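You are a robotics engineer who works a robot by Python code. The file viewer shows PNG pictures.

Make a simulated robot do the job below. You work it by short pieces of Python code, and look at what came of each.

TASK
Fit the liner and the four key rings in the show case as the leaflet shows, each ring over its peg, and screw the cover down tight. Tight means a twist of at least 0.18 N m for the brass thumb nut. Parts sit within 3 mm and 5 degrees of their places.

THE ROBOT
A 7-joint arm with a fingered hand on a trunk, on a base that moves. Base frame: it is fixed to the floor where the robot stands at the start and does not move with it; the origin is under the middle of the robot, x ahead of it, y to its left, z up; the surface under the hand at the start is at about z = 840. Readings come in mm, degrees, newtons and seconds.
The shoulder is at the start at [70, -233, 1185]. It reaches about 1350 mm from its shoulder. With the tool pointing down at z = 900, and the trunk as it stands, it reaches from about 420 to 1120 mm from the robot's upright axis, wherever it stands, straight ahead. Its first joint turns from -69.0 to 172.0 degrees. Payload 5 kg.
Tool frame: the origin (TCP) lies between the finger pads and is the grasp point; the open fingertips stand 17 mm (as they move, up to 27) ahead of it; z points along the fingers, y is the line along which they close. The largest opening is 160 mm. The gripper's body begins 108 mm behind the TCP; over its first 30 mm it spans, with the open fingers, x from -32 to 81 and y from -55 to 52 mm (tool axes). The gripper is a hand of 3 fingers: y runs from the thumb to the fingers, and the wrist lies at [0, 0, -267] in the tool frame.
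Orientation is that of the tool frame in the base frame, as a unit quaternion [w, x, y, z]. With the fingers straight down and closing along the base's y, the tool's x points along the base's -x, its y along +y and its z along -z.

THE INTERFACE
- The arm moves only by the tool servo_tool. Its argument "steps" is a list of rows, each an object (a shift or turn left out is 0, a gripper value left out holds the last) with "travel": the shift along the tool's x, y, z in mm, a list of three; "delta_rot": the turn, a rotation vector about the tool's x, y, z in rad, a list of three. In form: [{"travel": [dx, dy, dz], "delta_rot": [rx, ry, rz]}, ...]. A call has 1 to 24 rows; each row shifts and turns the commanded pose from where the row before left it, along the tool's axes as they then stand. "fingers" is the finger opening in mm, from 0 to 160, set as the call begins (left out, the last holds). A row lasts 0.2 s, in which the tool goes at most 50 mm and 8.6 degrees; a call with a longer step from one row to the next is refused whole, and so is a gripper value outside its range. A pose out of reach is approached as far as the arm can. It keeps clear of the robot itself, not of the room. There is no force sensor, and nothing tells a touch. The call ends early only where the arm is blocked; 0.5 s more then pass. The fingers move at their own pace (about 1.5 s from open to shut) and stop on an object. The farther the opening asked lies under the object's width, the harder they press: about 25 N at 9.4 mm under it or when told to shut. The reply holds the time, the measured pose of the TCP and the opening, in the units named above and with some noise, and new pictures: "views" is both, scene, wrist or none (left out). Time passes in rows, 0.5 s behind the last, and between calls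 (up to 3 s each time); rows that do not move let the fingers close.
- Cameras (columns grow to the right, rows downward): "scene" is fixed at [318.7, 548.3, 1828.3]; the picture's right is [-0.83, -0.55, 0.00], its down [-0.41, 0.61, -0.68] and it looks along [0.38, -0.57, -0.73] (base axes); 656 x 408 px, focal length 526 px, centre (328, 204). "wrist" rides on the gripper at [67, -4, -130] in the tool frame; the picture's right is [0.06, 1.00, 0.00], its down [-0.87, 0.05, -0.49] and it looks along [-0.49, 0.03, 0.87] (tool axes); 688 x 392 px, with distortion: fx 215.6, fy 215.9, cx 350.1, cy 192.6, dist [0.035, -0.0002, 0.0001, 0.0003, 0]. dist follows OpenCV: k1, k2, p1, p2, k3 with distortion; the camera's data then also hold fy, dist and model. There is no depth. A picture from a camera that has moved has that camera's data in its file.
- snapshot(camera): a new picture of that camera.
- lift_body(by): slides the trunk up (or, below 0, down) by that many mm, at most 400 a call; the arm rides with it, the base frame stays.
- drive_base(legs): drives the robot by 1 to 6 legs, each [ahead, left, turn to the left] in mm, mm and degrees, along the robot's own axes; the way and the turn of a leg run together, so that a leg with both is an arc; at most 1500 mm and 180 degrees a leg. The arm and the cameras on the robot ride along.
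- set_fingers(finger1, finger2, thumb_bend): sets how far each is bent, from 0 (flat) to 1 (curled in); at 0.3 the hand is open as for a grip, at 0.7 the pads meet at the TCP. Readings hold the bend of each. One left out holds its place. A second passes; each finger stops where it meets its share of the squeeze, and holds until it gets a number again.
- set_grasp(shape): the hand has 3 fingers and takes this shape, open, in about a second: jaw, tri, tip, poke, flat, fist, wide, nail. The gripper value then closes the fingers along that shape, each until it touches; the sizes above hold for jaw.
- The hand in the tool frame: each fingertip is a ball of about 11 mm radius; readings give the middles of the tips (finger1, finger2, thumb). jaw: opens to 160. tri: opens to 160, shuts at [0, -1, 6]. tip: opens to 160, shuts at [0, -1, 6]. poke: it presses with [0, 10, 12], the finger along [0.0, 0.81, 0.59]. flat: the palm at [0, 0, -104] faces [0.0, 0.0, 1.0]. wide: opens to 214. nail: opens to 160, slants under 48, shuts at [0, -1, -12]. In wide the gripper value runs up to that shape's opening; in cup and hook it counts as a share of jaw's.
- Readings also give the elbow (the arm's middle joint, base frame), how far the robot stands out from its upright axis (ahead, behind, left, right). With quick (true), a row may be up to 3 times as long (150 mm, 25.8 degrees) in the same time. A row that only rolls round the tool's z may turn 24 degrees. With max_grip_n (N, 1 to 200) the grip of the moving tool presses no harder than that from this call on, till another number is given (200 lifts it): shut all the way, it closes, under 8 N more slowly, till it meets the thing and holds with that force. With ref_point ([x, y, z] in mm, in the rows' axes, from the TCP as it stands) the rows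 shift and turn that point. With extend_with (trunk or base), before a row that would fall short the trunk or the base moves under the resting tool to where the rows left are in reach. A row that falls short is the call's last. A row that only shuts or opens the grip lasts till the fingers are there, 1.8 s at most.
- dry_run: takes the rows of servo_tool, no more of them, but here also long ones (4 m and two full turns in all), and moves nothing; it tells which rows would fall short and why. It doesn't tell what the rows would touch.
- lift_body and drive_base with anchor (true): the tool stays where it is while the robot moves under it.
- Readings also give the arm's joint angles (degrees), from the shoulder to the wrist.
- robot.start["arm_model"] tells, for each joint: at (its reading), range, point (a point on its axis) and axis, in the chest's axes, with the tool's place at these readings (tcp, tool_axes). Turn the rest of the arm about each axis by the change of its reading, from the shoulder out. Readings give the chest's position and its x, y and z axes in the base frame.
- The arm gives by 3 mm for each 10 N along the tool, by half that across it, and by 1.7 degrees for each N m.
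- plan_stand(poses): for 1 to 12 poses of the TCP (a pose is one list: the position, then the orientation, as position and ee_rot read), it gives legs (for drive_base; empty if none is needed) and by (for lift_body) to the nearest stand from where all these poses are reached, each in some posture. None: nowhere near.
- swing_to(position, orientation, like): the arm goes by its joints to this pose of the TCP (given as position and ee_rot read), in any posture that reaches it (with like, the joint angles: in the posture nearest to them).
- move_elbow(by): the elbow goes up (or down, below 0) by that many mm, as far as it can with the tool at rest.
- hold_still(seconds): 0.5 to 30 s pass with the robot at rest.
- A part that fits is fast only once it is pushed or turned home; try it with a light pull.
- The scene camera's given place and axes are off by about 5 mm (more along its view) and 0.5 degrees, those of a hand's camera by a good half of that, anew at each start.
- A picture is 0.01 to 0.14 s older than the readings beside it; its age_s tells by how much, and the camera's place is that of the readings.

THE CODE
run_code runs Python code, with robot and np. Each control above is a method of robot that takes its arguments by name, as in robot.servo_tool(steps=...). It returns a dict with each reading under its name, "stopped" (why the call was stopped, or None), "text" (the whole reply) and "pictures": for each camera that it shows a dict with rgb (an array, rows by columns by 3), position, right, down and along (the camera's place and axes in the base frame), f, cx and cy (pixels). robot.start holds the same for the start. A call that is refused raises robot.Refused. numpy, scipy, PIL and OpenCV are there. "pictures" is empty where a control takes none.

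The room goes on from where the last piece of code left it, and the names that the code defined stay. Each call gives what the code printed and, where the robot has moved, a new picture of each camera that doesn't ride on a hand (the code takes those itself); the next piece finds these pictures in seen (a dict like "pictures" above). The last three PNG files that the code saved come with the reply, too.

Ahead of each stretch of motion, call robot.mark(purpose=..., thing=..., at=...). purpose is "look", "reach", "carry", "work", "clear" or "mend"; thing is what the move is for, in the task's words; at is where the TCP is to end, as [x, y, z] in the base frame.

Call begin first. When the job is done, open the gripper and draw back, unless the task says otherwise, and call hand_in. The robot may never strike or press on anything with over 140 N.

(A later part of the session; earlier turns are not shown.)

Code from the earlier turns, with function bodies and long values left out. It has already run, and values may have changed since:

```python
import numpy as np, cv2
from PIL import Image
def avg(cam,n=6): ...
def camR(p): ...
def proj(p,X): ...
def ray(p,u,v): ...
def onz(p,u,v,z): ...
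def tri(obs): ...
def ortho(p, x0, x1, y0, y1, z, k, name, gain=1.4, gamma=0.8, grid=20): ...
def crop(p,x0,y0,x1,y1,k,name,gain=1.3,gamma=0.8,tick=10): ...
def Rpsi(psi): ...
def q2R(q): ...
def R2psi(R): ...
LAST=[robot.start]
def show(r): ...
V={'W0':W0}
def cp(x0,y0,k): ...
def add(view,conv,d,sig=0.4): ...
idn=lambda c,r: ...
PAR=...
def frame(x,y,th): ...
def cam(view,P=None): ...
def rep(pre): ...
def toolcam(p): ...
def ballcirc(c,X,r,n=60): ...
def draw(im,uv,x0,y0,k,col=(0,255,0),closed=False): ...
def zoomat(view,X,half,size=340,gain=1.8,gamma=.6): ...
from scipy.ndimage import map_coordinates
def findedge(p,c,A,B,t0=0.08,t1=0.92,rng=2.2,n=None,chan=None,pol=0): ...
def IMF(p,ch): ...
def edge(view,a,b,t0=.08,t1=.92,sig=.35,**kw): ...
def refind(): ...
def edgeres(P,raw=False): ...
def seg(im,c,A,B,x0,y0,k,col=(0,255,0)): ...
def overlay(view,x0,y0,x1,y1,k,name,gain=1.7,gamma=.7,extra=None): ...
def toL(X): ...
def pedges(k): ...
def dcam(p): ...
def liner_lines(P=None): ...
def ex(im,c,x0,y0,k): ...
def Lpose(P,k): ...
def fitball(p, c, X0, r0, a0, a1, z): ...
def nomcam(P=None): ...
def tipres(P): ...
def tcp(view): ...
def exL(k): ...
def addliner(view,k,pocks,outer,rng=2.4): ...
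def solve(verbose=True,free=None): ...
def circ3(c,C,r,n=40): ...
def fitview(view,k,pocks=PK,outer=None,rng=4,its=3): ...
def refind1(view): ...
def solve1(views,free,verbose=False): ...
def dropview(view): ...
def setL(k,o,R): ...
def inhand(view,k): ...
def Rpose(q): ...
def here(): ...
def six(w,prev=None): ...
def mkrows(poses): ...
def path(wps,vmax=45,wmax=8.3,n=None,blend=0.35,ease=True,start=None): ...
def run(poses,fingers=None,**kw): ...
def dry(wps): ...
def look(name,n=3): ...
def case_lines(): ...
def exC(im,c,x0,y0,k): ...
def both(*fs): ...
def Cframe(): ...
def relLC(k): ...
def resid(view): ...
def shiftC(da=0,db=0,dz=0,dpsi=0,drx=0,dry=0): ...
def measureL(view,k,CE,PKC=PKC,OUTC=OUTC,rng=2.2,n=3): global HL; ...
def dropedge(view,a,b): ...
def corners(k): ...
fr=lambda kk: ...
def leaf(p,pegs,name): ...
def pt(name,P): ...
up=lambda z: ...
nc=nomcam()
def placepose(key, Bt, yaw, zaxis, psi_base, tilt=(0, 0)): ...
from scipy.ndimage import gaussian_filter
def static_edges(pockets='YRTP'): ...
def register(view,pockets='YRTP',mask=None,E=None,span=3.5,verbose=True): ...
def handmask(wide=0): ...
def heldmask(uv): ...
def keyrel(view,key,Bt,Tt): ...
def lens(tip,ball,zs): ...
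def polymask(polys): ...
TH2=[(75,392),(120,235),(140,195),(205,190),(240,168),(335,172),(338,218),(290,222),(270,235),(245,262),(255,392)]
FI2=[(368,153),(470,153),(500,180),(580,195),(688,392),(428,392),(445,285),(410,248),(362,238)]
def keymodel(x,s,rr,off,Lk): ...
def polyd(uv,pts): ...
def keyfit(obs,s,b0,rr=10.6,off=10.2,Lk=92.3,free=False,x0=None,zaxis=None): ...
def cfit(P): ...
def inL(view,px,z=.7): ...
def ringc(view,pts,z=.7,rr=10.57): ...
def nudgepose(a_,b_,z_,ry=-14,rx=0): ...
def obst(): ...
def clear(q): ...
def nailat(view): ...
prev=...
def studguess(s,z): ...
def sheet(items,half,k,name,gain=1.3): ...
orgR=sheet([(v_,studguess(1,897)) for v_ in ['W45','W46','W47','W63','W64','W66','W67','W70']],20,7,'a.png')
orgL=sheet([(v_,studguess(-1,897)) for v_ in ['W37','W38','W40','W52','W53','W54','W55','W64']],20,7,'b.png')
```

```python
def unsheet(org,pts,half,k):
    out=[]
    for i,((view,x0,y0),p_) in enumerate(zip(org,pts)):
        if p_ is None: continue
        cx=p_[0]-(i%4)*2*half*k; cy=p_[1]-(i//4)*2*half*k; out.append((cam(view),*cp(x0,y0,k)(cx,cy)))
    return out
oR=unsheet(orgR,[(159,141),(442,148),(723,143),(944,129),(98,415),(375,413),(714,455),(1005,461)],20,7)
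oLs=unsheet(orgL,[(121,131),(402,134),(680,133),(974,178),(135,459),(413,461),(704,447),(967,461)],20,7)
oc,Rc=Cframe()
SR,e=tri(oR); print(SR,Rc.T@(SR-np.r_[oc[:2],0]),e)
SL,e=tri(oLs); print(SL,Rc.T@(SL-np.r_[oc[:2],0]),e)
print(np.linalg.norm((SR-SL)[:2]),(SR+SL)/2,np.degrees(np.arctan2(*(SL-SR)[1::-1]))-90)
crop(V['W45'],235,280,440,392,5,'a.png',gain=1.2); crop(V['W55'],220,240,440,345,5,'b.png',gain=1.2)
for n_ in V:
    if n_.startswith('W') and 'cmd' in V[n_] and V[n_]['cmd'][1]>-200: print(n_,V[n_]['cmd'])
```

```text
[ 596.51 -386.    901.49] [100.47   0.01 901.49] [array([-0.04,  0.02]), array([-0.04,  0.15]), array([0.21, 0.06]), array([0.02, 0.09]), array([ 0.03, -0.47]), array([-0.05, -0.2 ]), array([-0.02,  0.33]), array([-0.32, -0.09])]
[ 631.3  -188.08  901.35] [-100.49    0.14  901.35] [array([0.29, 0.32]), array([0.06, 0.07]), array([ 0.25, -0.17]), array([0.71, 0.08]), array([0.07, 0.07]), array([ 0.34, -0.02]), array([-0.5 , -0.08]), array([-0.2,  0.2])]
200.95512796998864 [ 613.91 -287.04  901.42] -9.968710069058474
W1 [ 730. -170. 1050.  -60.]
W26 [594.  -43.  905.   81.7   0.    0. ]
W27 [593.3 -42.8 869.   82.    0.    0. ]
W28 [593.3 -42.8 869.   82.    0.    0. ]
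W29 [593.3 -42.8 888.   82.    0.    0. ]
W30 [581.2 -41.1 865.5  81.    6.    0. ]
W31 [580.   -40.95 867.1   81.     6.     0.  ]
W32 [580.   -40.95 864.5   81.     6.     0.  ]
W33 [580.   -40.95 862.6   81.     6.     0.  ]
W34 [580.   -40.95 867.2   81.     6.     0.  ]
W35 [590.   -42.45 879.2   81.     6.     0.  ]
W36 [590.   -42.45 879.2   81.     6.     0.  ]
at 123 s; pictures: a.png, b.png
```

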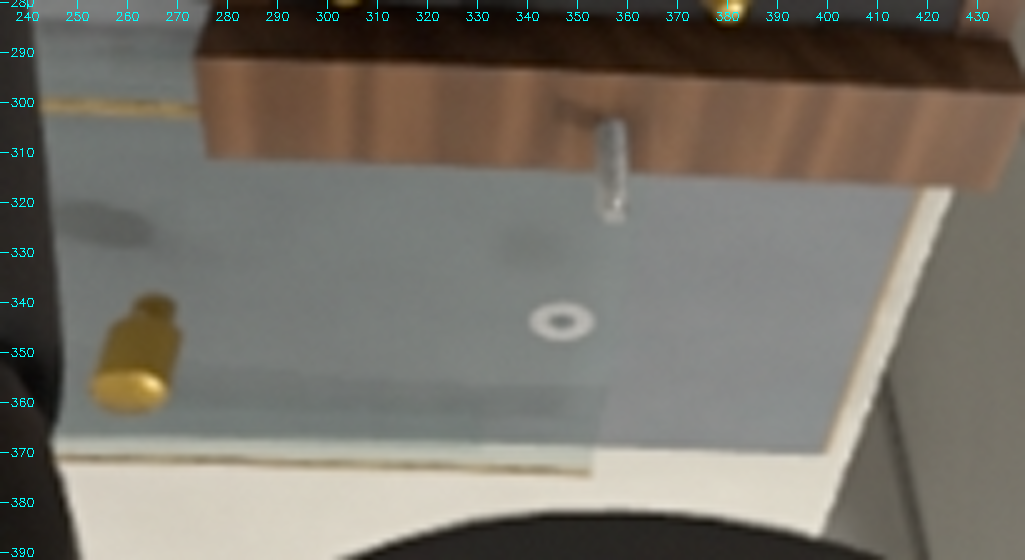

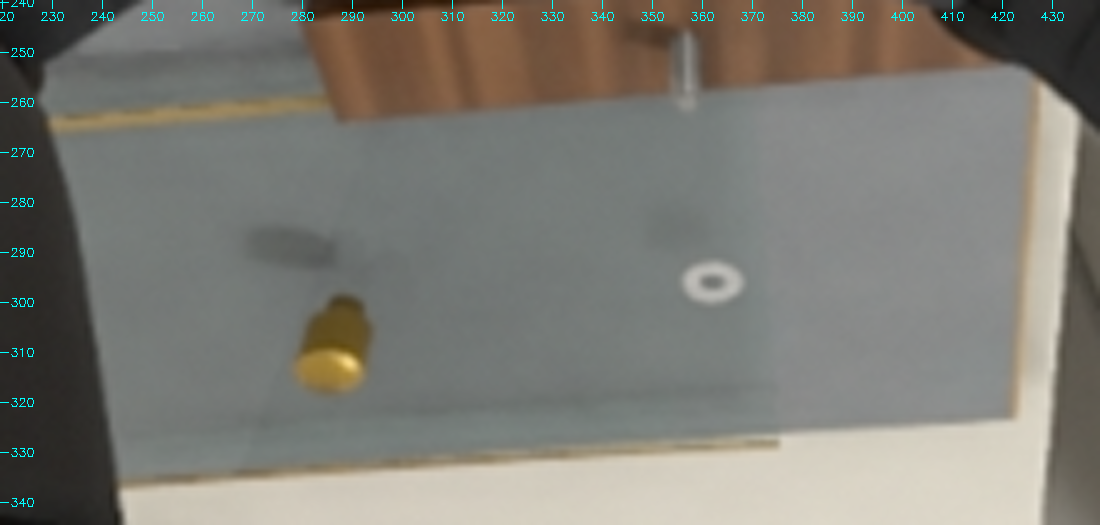

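```python
cvc=np.array([750.2,-105.9]); cvh=-11.0
ex=np.array([np.cos(np.radians(cvh)),np.sin(np.radians(cvh))])
qC=np.r_[cvc+16*ex,873,cvh+180,0,0]
h=here()
dry([h+[0,0,60,0,0,14],qC+[0,0,45,0,0,0],qC,qC+[0,0,65,0,0,0],[611,-303,940,80,0,0],[611,-303,893,80,0,0]])
print(qC)
S=cam('S9') if 'S9_0' in PAR else V['S9']
print(onz(S,243,258,847),onz(S,79,381,847),onz(S,261,239,851))
```

```text
every row is in reach
[ 765.91 -108.95  873.    169.      0.      0.  ]
[894.46  39.92 847.  ] [967.36 446.21 847.  ] [892.85 -25.61 851.  ]
at 123 s; pictures: scene
```

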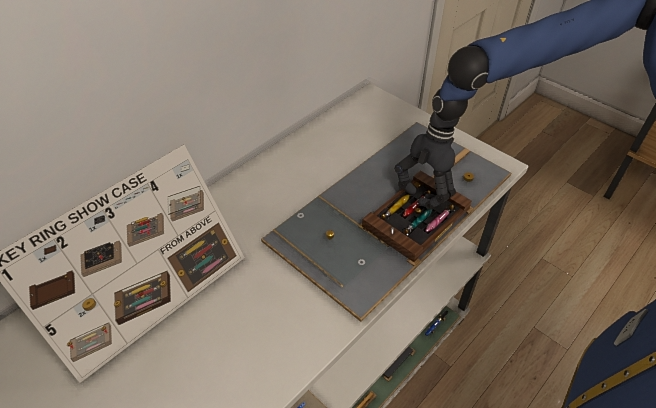

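```python
h=here()
robot.mark(purpose='clear',thing='red key ring',at=[float(h[0]),float(h[1]+20),935.0])
p1=shiftC(0,-3.5,1.5); p2=shiftC(0,-4,12)
ps=[p1,p2]+list(path([p2+[0,4,30,0,0,5],np.r_[h[0]+2,h[1]+22,938,h[3]+6,0,0]],vmax=22,start=p2))
print(np.array(ps).round(1))
r=run(ps)
r=robot.set_grasp(shape='wide'); LAST.append(r); show(r)
look('W71'); register('W71',pockets='',mask=None)
overlay('W71',220,20,520,320,3,'a.png',extra=both(exL('@11'),exC)); crop(V['W71'],0,0,688,392,2,'b.png',tick=20)
```

```text
[[ 630.7 -324.5  876.3   80.1    0.   -14. ]
 [ 630.2 -324.4  886.8   80.1    0.   -14. ]
 [ 630.2 -323.1  896.4   80.1    0.   -12.4]
 [ 630.6 -319.5  915.4   80.5    0.    -8.8]
 [ 634.1 -308.9  930.9   84.     0.    -3. ]
 [ 636.1 -303.1  938.    86.1    0.     0. ]]
t 125.6 pos [636.0, -303.1, 940.0] psi 85.95 tilt [-0.01 -0.16] cmd [ 636.13 -303.06  938.  ] 86.07 w 19.8 stop None
   tips [[15.7, 20.9, -11.8], [-14.7, 20.5, -11.2], [-0.4, -22.6, -12.4]] q [126.5, 49.7, -123.3, 123.0, -74.5, 16.5, -17.2]
t 126.5 pos [635.8, -303.2, 940.1] psi 85.95 tilt [-0.08 -0.08] cmd [ 636.13 -303.06  938.  ] 86.07 w 212.3 stop None
   tips [[14.7, 116.3, -10.0], [-14.3, 116.2, -10.1], [-0.1, -118.9, -14.9]] q [126.5, 49.7, -123.3, 123.0, -74.5, 16.5, -17.2]
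W71 coarse [ 0.   0.5 -1. ] edges 33 rms 0.12 tcp [ 635.2  -302.92  938.59] off [-0.94  0.14  0.59] psi 86.03
at 127 s; pictures: scene, a.png, b.png
```

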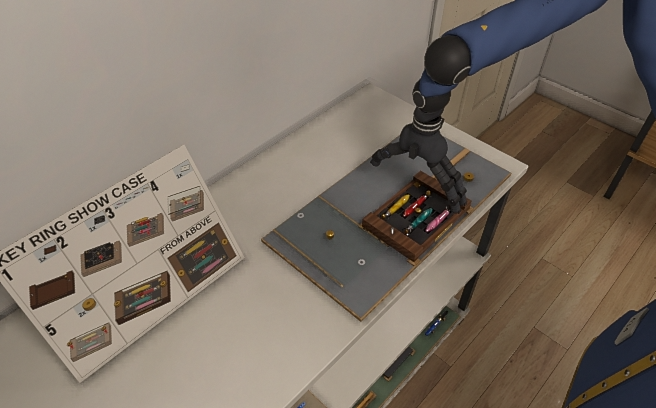

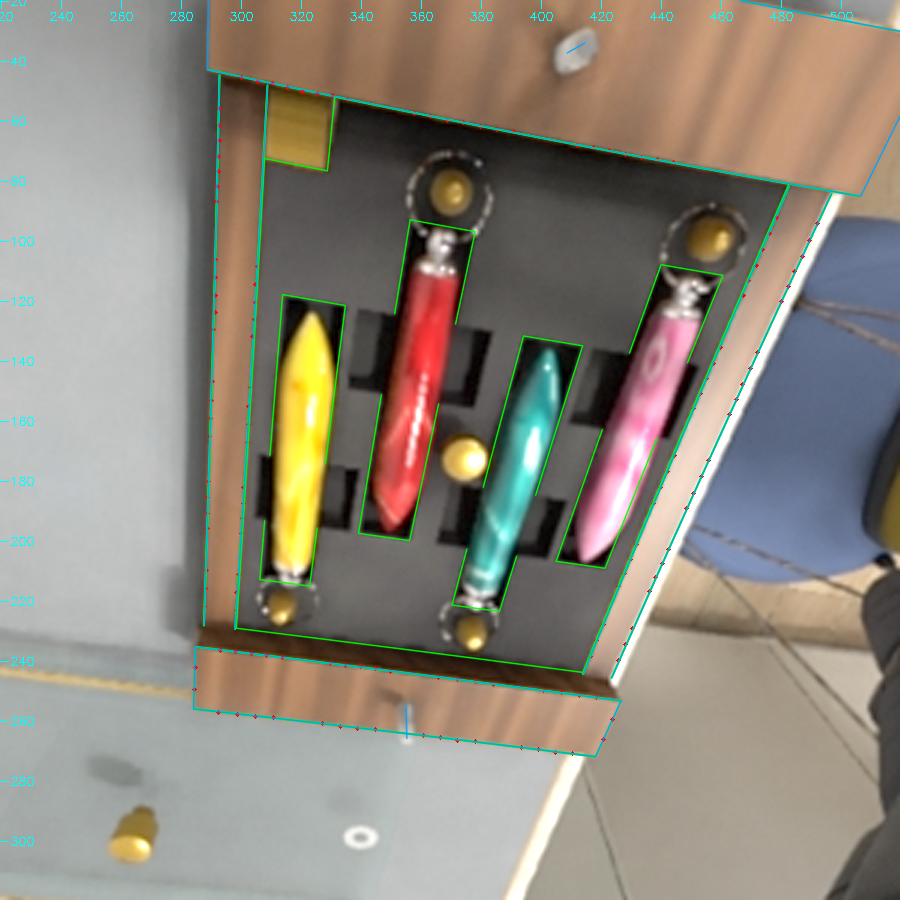

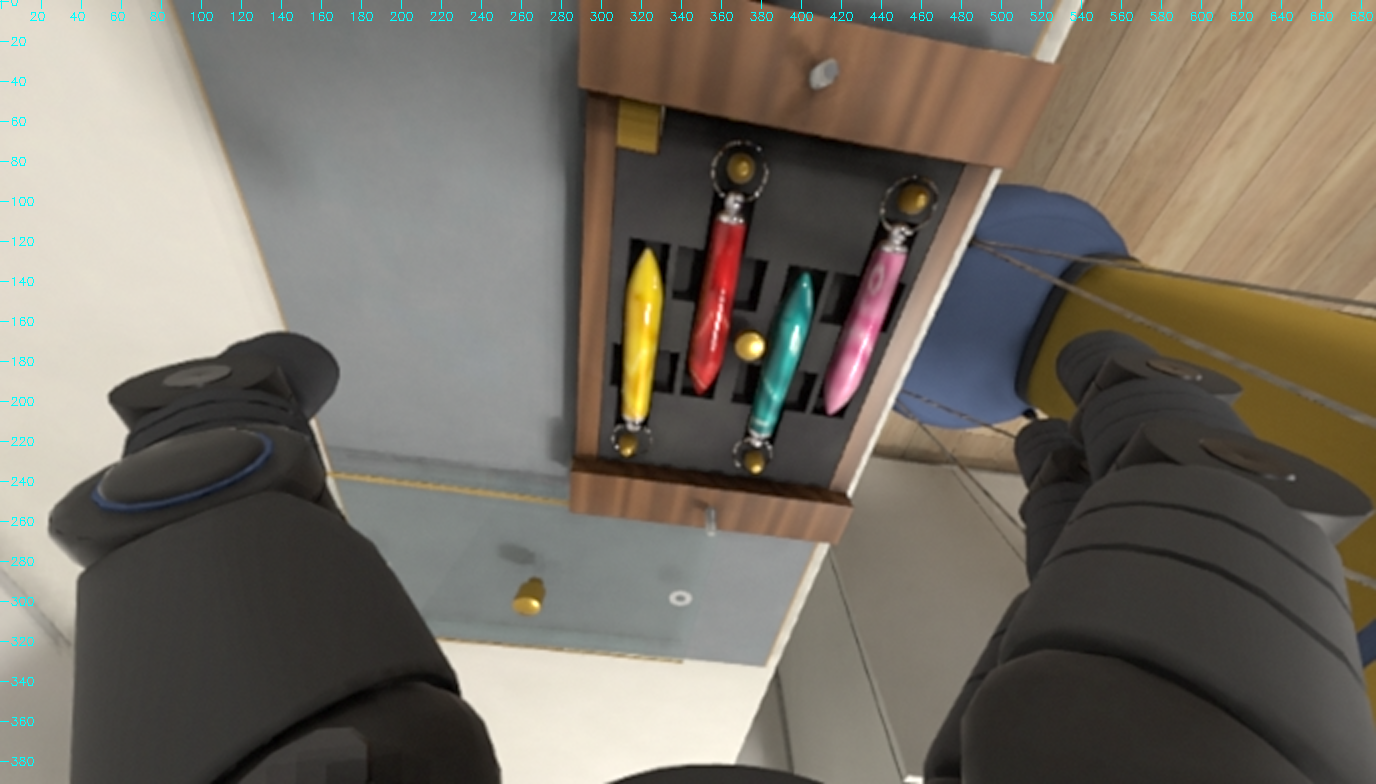

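```python
K=cp(220,20,3)
for nm,tp,rc in (('Y',(313,311),(288,603)),('R',(391,532),(450,195)),('T',(548,348),(469,622)),('P',(587,563),(704,243))):
    print(nm,'tip',inL('W71',K(*tp),.5).round(1),'ring',inL('W71',K(*rc)).round(1))
robot.mark(purpose='reach',thing='cover',at=[float(v) for v in qC[:3]])
ps=path([qC+[-8,-12,68,-6,0,0],qC+[0,0,40,0,0,0]],vmax=35); print(len(ps))
r=run(ps,fingers=188,max_grip_n=25)
look('W72'); crop(V['W72'],0,0,688,392,2,'b.png',tick=20)
```

```text
Y tip [34.1 51.1  0.3] ring [-69.8  49.1   0.7]
R tip [-34.3  17.1   0.5] ring [69.1 18.7  0.5]
T tip [ 34.9 -18.    0.5] ring [-67.6 -17.7   0.9]
P tip [-35.5 -52.7   0.7] ring [ 68.6 -51.2   0.7]
12
t 129.5 pos [764.9, -106.6, 914.4] psi 168.98 tilt [-0.1   0.13] cmd [ 765.91 -108.95  913.  ] 169.0 w 188.1 stop None
   tips [[14.8, 104.9, -2.4], [-15.0, 104.3, -1.7], [-0.6, -106.1, -4.0]] q [120.2, 24.7, -123.8, 103.7, -64.1, 21.6, -93.0]
at 130 s; pictures: scene, b.png
```

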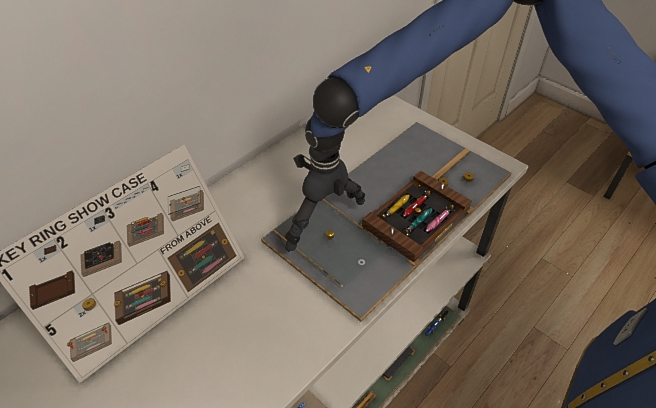

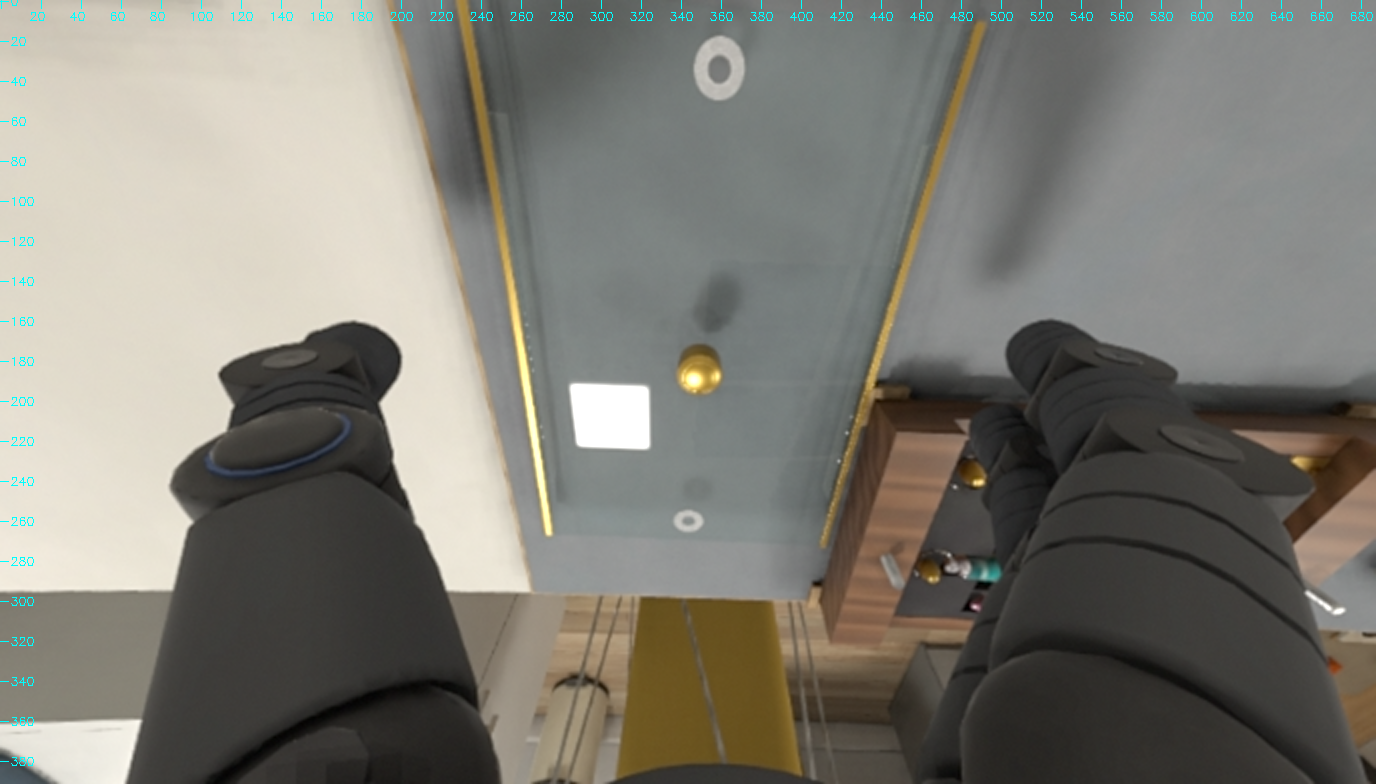

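```python
def ringfind(p,c,X0,ro=8.5,ri=3.75,span=3,nrm=None,ex=None,ey=None):
    # fit white annulus lying in the plane through X0 (axes ex,ey), in camera c's frame
    ex=np.array([1.,0,0]) if ex is None else ex; ey=np.array([0,1.,0]) if ey is None else ey
    g=gaussian_filter(p['rgb'].astype(float).mean(2),.5); t=np.linspace(0,2*np.pi,48,endpoint=False); D=np.cos(t)[:,None]*ex+np.sin(t)[:,None]*ey
    def samp(C,r):
        q=proj(c,C+D*r); return map_coordinates(g,[q[:,1],q[:,0]],order=1,mode='nearest')
    def sc(x):
        C=X0+x[0]*ex+x[1]*ey; return -np.mean(samp(C,x[2]-.7)-samp(C,x[2]+.7))
    best=min(((sc([a,b,r]),a,b,r) for a in np.arange(-span,span+.1,.5) for b in np.arange(-span,span+.1,.5) for r in (ro-.5,ro,ro+.5)))
    from scipy.optimize import minimize
    so=minimize(sc,best[1:],method='Nelder-Mead',options=dict(xatol=.01,fatol=.01,initial_simplex=np.array(best[1:])+np.r_[np.zeros((1,3)),np.eye(3)*.4]))
    C=X0+so.x[0]*ex+so.x[1]*ey
    rs=np.arange(2,6,.1); gi=[np.mean(samp(C,r+.4)-samp(C,r-.4)) for r in rs]
    return C,so.x[2],rs[int(np.argmax(gi))],-so.fun
WT=[(60,392),(80,235),(105,180),(170,155),(205,175),(212,255),(255,392)]
WF=[(498,158),(560,165),(660,235),(688,392),(455,392),(480,205)]
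widemask=polymask([WT,WF,[(0,0),(688,0),(688,185),(440,185),(415,280),(0,280)]])
register('W72',pockets='',mask=widemask)
c72=cam('W72'); p_,R_=tcp('W72')
for z in (867.5,868.5,869.5):
    H=[ringfind(V['W72'],c72,onz(c72,*px,z)) for px in ((359.3,33.5),(343.7,259.8))]
    d=H[0][0]-H[1][0]; print(z,H,np.linalg.norm(d),np.degrees(np.arctan2(d[1],d[0])))
ortho(c72,620,880,-215,5,868.5,4,'a.png',grid=20,gain=1.2)
```

```text
W72 coarse [-1.5 -1.  -1. ] edges 10 rms 0.12 tcp [ 765.78 -109.07  914.31] off [-0.13 -0.12  1.31] psi 168.94
867.5 [(array([ 849.34, -125.05,  867.5 ]), np.float64(8.060006507295864), np.float64(3.6000000000000014), np.float64(48.80749168122784)), (array([651.43, -86.13, 867.5 ]), np.float64(8.095355821918858), np.float64(3.4000000000000012), np.float64(23.924173931299652))] 201.69931744705292 -11.125669470037145
868.5 [(array([ 849.23, -125.  ,  868.5 ]), np.float64(8.018120193401963), np.float64(3.6000000000000014), np.float64(48.93299309415511)), (array([652.47, -86.31, 868.5 ]), np.float64(8.05271446619572), np.float64(3.4000000000000012), np.float64(24.043095264172475))] 200.52278321280272 -11.12500381534608
869.5 [(array([ 849.13, -124.95,  869.5 ]), np.float64(7.970934059991379), np.float64(3.6000000000000014), np.float64(49.0556030764861)), (array([653.53, -86.49, 869.5 ]), np.float64(8.000942840987042), np.float64(3.4000000000000012), np.float64(24.163327740749562))] 199.34648830716708 -11.122256668224576
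at 130 s; pictures: a.png
```

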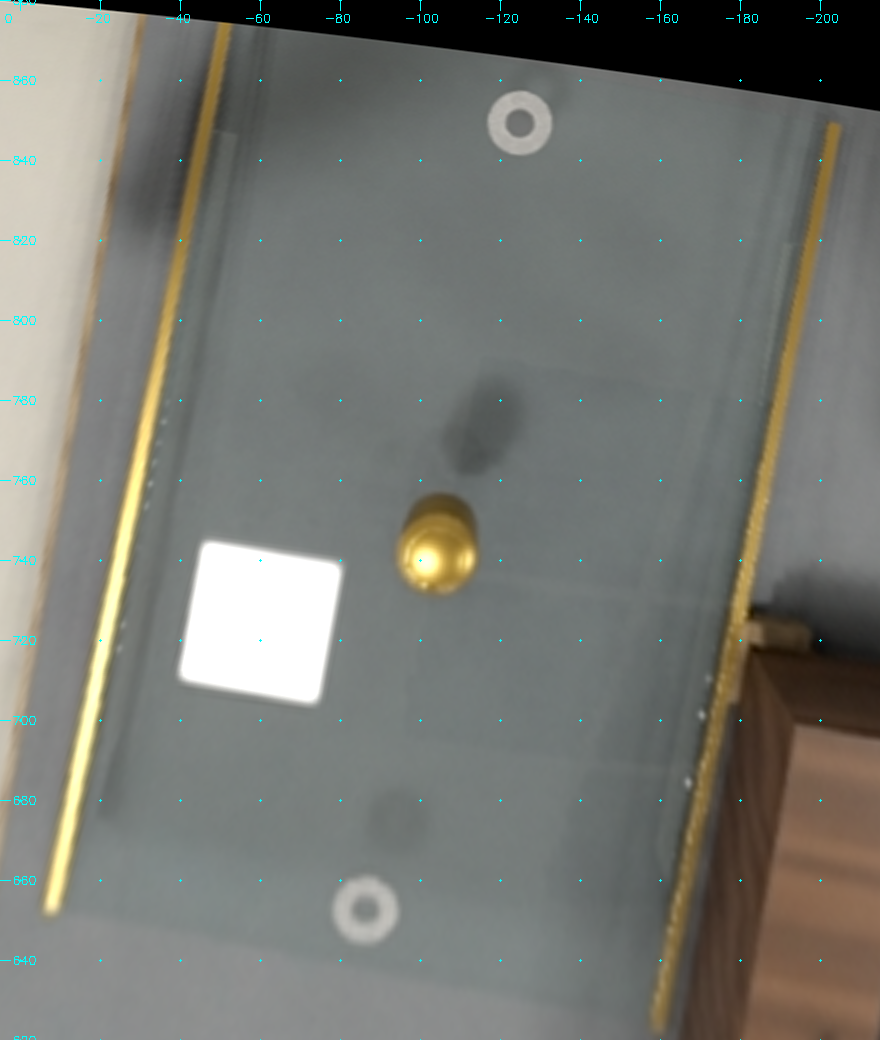

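```python
H=[ringfind(V['W72'],c72,onz(c72,*px,868.1))[0] for px in ((359.3,33.5),(343.7,259.8))]
cvc=(H[0]+H[1])/2; d=(H[0]-H[1])/np.linalg.norm(H[0]-H[1]); cvh=np.degrees(np.arctan2(d[1],d[0]))
tgt=cvc+16*d; tgt[2]=872.3; dl=tgt-p_; dp=cvh+180-R2psi(R_); print(tgt,dl,dp)
h=here(); q=h+np.r_[dl,dp,0,0]+[0,0,-1,0,0,0]
r=run(path([h+np.r_[dl[:2],-18,dp,0,0],q],vmax=14,n=4),fingers=176)
look('W73'); crop(V['W73'],0,0,688,392,2,'b.png',tick=20)
def coverin(view,z0,px=None):
    # holes in the tool frame, plate taken square to the tool's z
    out=None
    for it in range(3):
        P=[np.array(p_,float) for p_ in px] if out is None else [proj(nc,h_) for h_ in out]
        out=[ringfind(V[view],nc,onz(nc,*p_,z0),ro=8,span=2 if it else 4)[0] for p_ in P]
        L=np.linalg.norm(out[0]-out[1]); z0+=(200.96-L)/(L/(z0+130))
    d=out[0]-out[1]; print(view,'near',out[0],'far',out[1],'len %.2f'%np.linalg.norm(d),'yaw %.2f'%np.degrees(np.arctan2(d[1],d[0]))); return out
Hn=coverin('W73',4.5,[proj(nc,np.array([84.5,0,4.5])),proj(nc,np.array([-116.5,0,4.5]))])
```

```text
[ 766.36 -108.72  872.3 ] [  0.58   0.36 -42.01] -0.06886887777449147
t 131.6 pos [764.6, -107.9, 871.2] psi 168.98 tilt [-0.22  0.14] cmd [ 766.49 -108.6   869.99] 168.93 w 173.8 stop None
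   tips [[15.2, 98.3, 1.7], [-14.2, 97.8, 2.0], [0.0, -99.0, 0.8]] q [117.7, 24.3, -125.2, 103.8, -62.0, 19.0, -92.5]
W73 near [85.24 -0.31  3.92] far [-115.71   -0.6     3.92] len 200.95 yaw 0.08
at 132 s; pictures: scene, b.png
```

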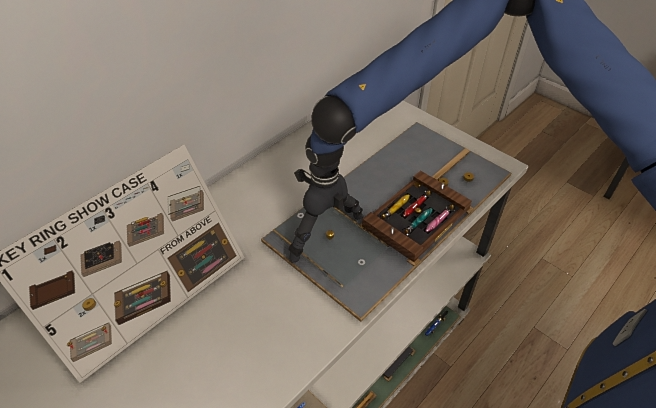

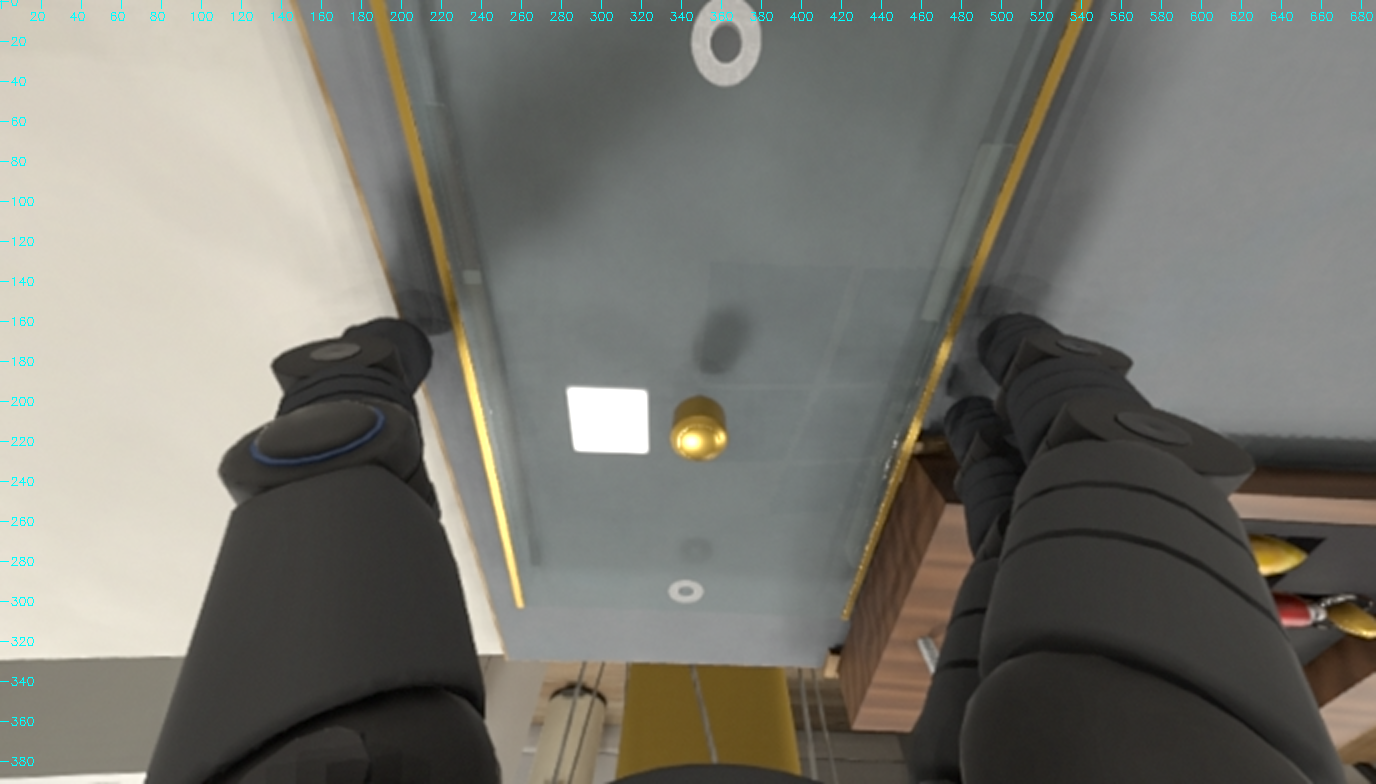

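```python
r=run([here()],fingers=144,max_grip_n=22)
look('W74'); crop(V['W74'],0,0,688,392,2,'b.png',tick=20)
Hn=coverin('W74',4.0,[proj(nc,h_) for h_ in Hn])
```

```text
t 132.9 pos [766.5, -106.7, 872.9] psi 168.86 tilt [-0.06  0.58] cmd [ 766.49 -108.6   869.99] 168.93 w 152.5 stop None
   tips [[14.6, 81.6, 7.4], [-14.8, 83.1, 7.4], [-0.1, -92.3, 5.3]] q [117.7, 24.6, -125.1, 103.8, -61.8, 19.0, -92.7]
W74 near [85.05 -4.55  4.94] far [-115.91   -4.52    4.94] len 200.96 yaw -0.01
at 133 s; pictures: scene, b.png
```

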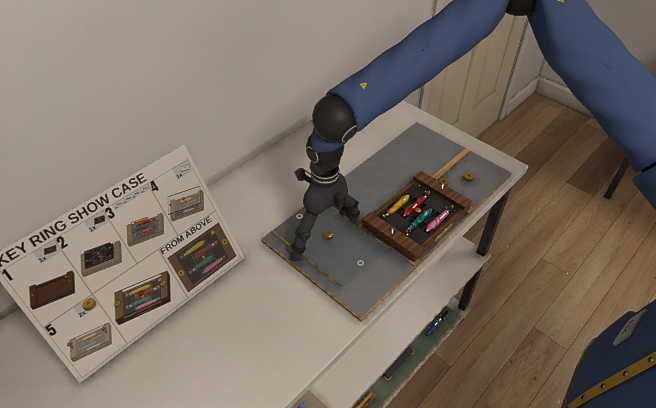

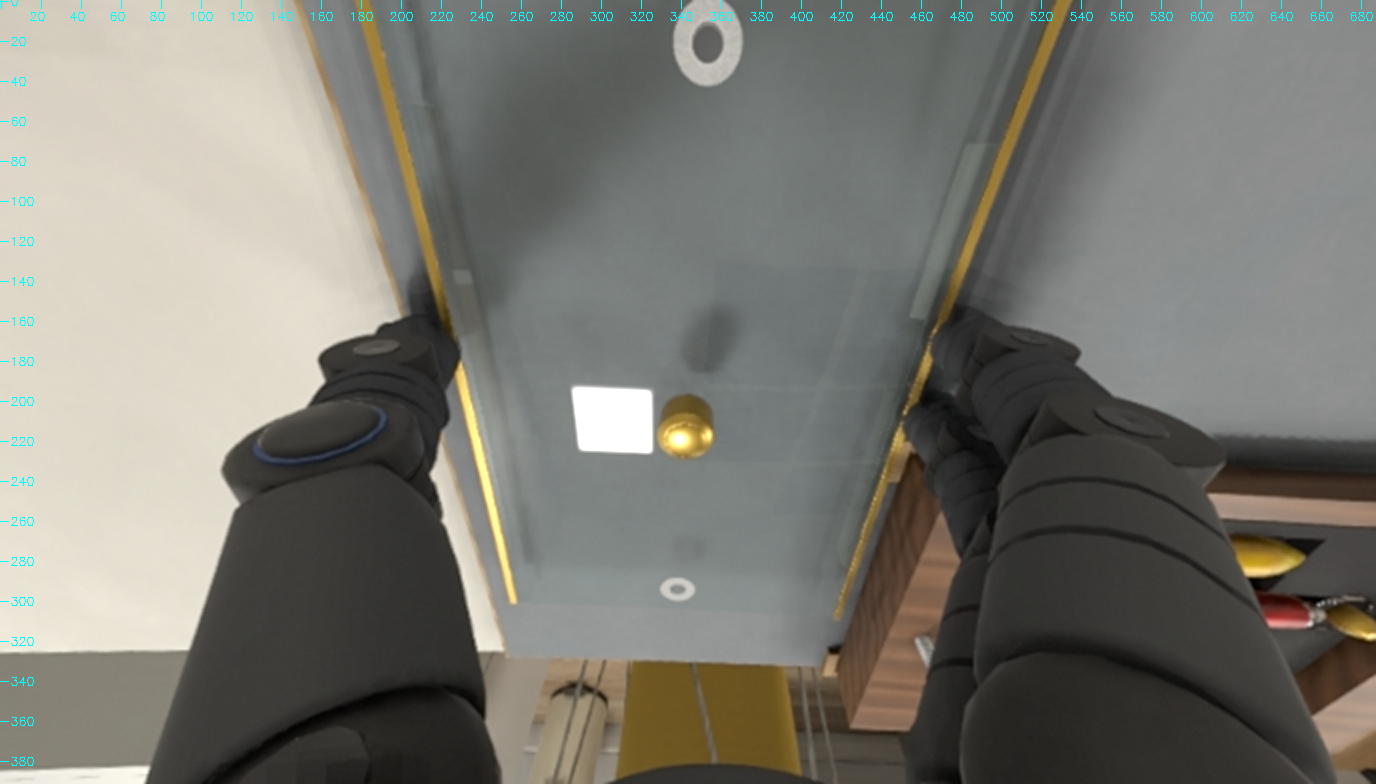

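```python
robot.mark(purpose='carry',thing='cover',at=[615.0,-303.0,893.0])
r=run([up(6),up(14),up(22)])
look('W75'); crop(V['W75'],0,0,688,392,2,'b.png',tick=20)
Hn=coverin('W75',5.0,[proj(nc,h_) for h_ in Hn])
```

```text
t 134.0 pos [766.2, -105.3, 894.9] psi 168.86 tilt [-0.21  0.25] cmd [ 766.49 -108.6   891.99] 168.93 w 137.0 stop None
   tips [[15.0, 81.5, 7.5], [-15.1, 80.2, 7.1], [0.3, -84.2, 6.6]] q [119.1, 24.5, -124.4, 103.7, -63.1, 20.5, -92.8]
W75 near [ 82.96 -13.53  11.29] far [-118.05   -8.98   11.29] len 201.06 yaw -1.30
at 134 s; pictures: scene, b.png
```

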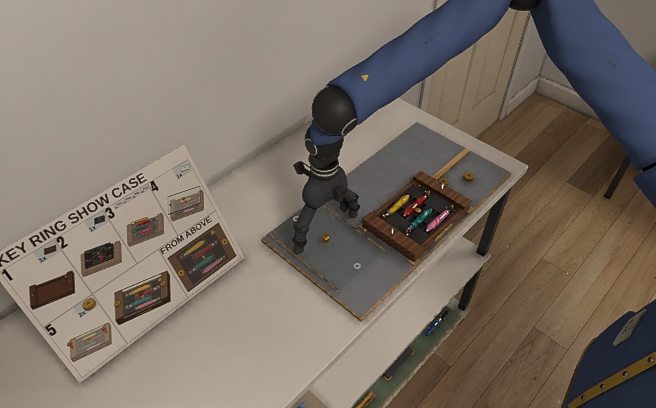

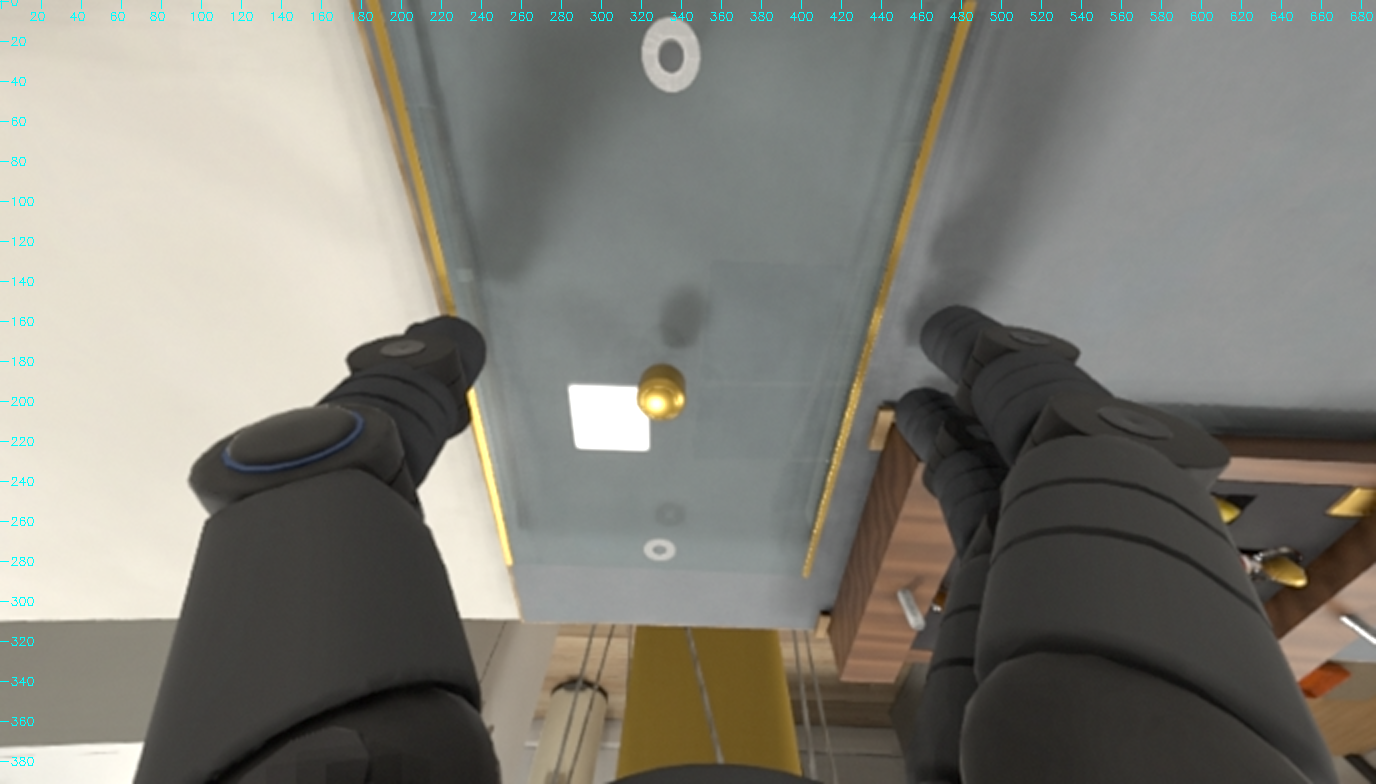

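```python
register('W75',pockets='',mask=polymask([[(60,392),(85,235),(160,170),(230,150),(250,175),(235,215),(215,255),(255,392)],[(455,150),(545,160),(620,225),(688,392),(455,392),(445,200)],[(0,0),(688,0),(688,195),(440,195),(410,290),(0,290)]]))
c75=cam('W75'); p_,R_=tcp('W75')
for z in (867,868.1,869):
    H=[ringfind(V['W75'],c75,onz(c75,*px,z)) for px in ((335.2,27),(329.5,274.2))]
    d=H[0][0]-H[1][0]; print(z,H[0][:3],H[1][:3],np.linalg.norm(d),np.degrees(np.arctan2(d[1],d[0])))
ortho(c75,620,880,-205,15,868.1,4,'a.png',grid=20,gain=1.2)
K0=np.r_[cvc[:2],880]
orgK=sheet([(v_,K0) for v_ in ['W26','W29','W45','W55','W71','W72','W73','W63']],20,7,'b.png',gain=1.2); print(orgK)
```

```text
W75 coarse [ 0.5 -0.5 -1. ] edges 5 rms 0.02 tcp [ 765.75 -108.59  894.21] off [-0.73  0.    2.22] psi 169.02
867 (array([ 851.84, -110.48,  867.  ]), np.float64(8.080107897400932), np.float64(3.6000000000000014)) (array([653.6 , -71.74, 867.  ]), np.float64(7.923090269555118), np.float64(3.4000000000000012)) 201.98637612257858 -11.058474733781987
868.1 (array([ 851.69, -110.52,  868.1 ]), np.float64(8.019070816208455), np.float64(3.6000000000000014)) (array([654.9 , -72.07, 868.1 ]), np.float64(7.862515314702053), np.float64(3.300000000000001)) 200.51004833815293 -11.055975310606698
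869 (array([ 851.57, -110.56,  869.  ]), np.float64(7.97551980368413), np.float64(3.6000000000000014)) (array([655.95, -72.34, 869.  ]), np.float64(7.8119623228390385), np.float64(3.300000000000001)) 199.31758641158046 -11.05489649704683
[('W26', 74, 75), ('W29', 31, 73), ('W45', 242, 332), ('W55', 266, 290), ('W71', 244, 279), ('W72', 329, 164), ('W73', 330, 195), ('W63', 181, 316)]
at 134 s; pictures: a.png, b.png
```

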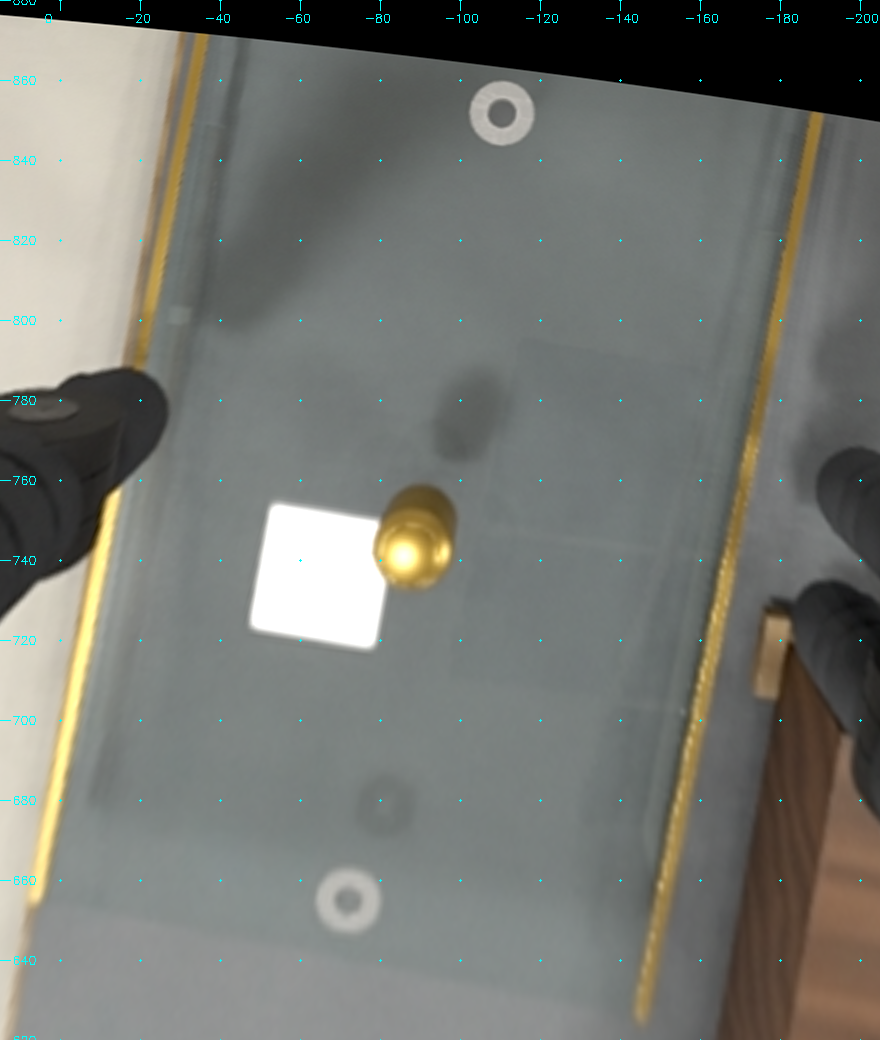

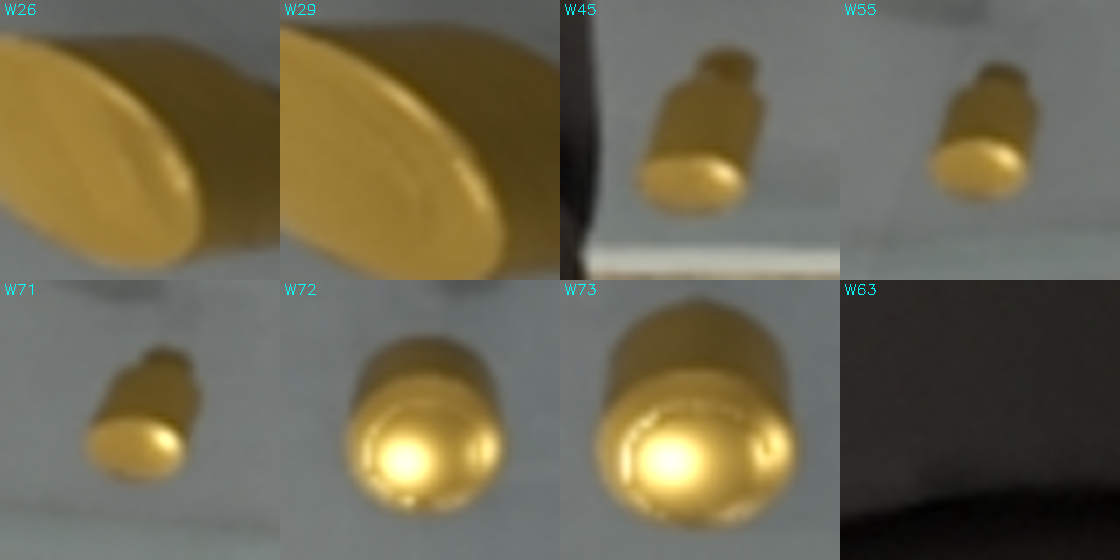

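```python
ob=unsheet(orgK,[None,None,(692,184),(979,170),(136,449),(426,442),(697,447),None],20,7); ob=[o_ for o_ in ob[:4]]
KT,e=tri(ob); print(KT,e)
c=cam('W72'); Kc=cp(329,164,7); print('dia',np.linalg.norm(onz(c,*Kc(347-280,442-280),KT[2])-onz(c,*Kc(505-280,442-280),KT[2])))
c=cam('W45'); Kc=cp(242,332,7)
for nm,px in (('head bottom',(713-560,104)),('stem foot',(727-560,62))):
    zz=np.arange(860,895,.1); e=[np.linalg.norm(proj(c,np.r_[KT[:2],z])-Kc(*px)) for z in zz]; print(nm,zz[np.argmin(e)],min(e))
crop(V['W26'],50,40,160,130,8,'a.png')
```

```text
[ 750.65 -105.54  885.35] [array([-0.08, -0.09]), array([-0.02, -0.17]), array([-0.11,  0.08]), array([-0.18,  0.32])]
dia 18.15859001312706
head bottom 874.0000000000032 0.4904845551761201
stem foot 867.5000000000017 0.3919302718202399
at 134 s; pictures: a.png
```

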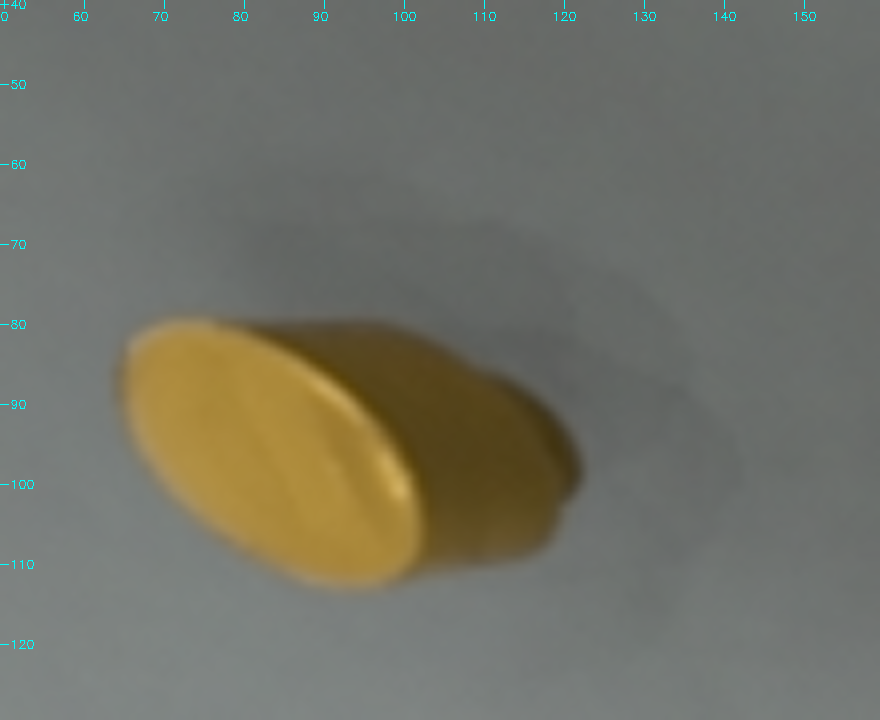

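```python
H=[ringfind(V['W75'],c75,onz(c75,*px,867.8))[0] for px in ((335.2,27),(329.5,274.2))]
cvc=(H[0]+H[1])/2; tgt=cvc-R_@[0,3.8,0]; tgt[2]=888.2; dl=tgt-p_; print(tgt,dl)
robot.mark(purpose='mend',thing='cover',at=[float(v) for v in tgt])
h=here()
r=run([h+np.r_[dl[:2]*.35,1,0,0,0],h+np.r_[dl[:2]*.8,1,0,0,0],h+np.r_[dl[:2],0,0,0,0],h+np.r_[dl[:2],-2,0,0,0],h+np.r_[dl[:2],-4,0,0,0],h+np.r_[dl,0,0,0]],fingers=32,max_grip_n=12)
look('W76'); crop(V['W76'],0,0,688,392,2,'b.png',tick=20); crop(V['W76'],280,130,430,290,6,'a.png')
```

```text
[753.86 -87.51 888.2 ] [-11.9   21.08  -6.01]
t 135.8 pos [754.0, -85.8, 887.7] psi 168.86 tilt [-0.21  0.25] cmd [754.59 -87.52 885.98] 168.93 w 48.7 stop None
   tips [[15.7, 29.4, 6.8], [-15.4, 29.6, 7.6], [0.2, -43.1, 4.9]] q [118.4, 23.4, -123.3, 104.9, -63.1, 19.6, -90.3]
at 136 s; pictures: scene, b.png, a.png
```

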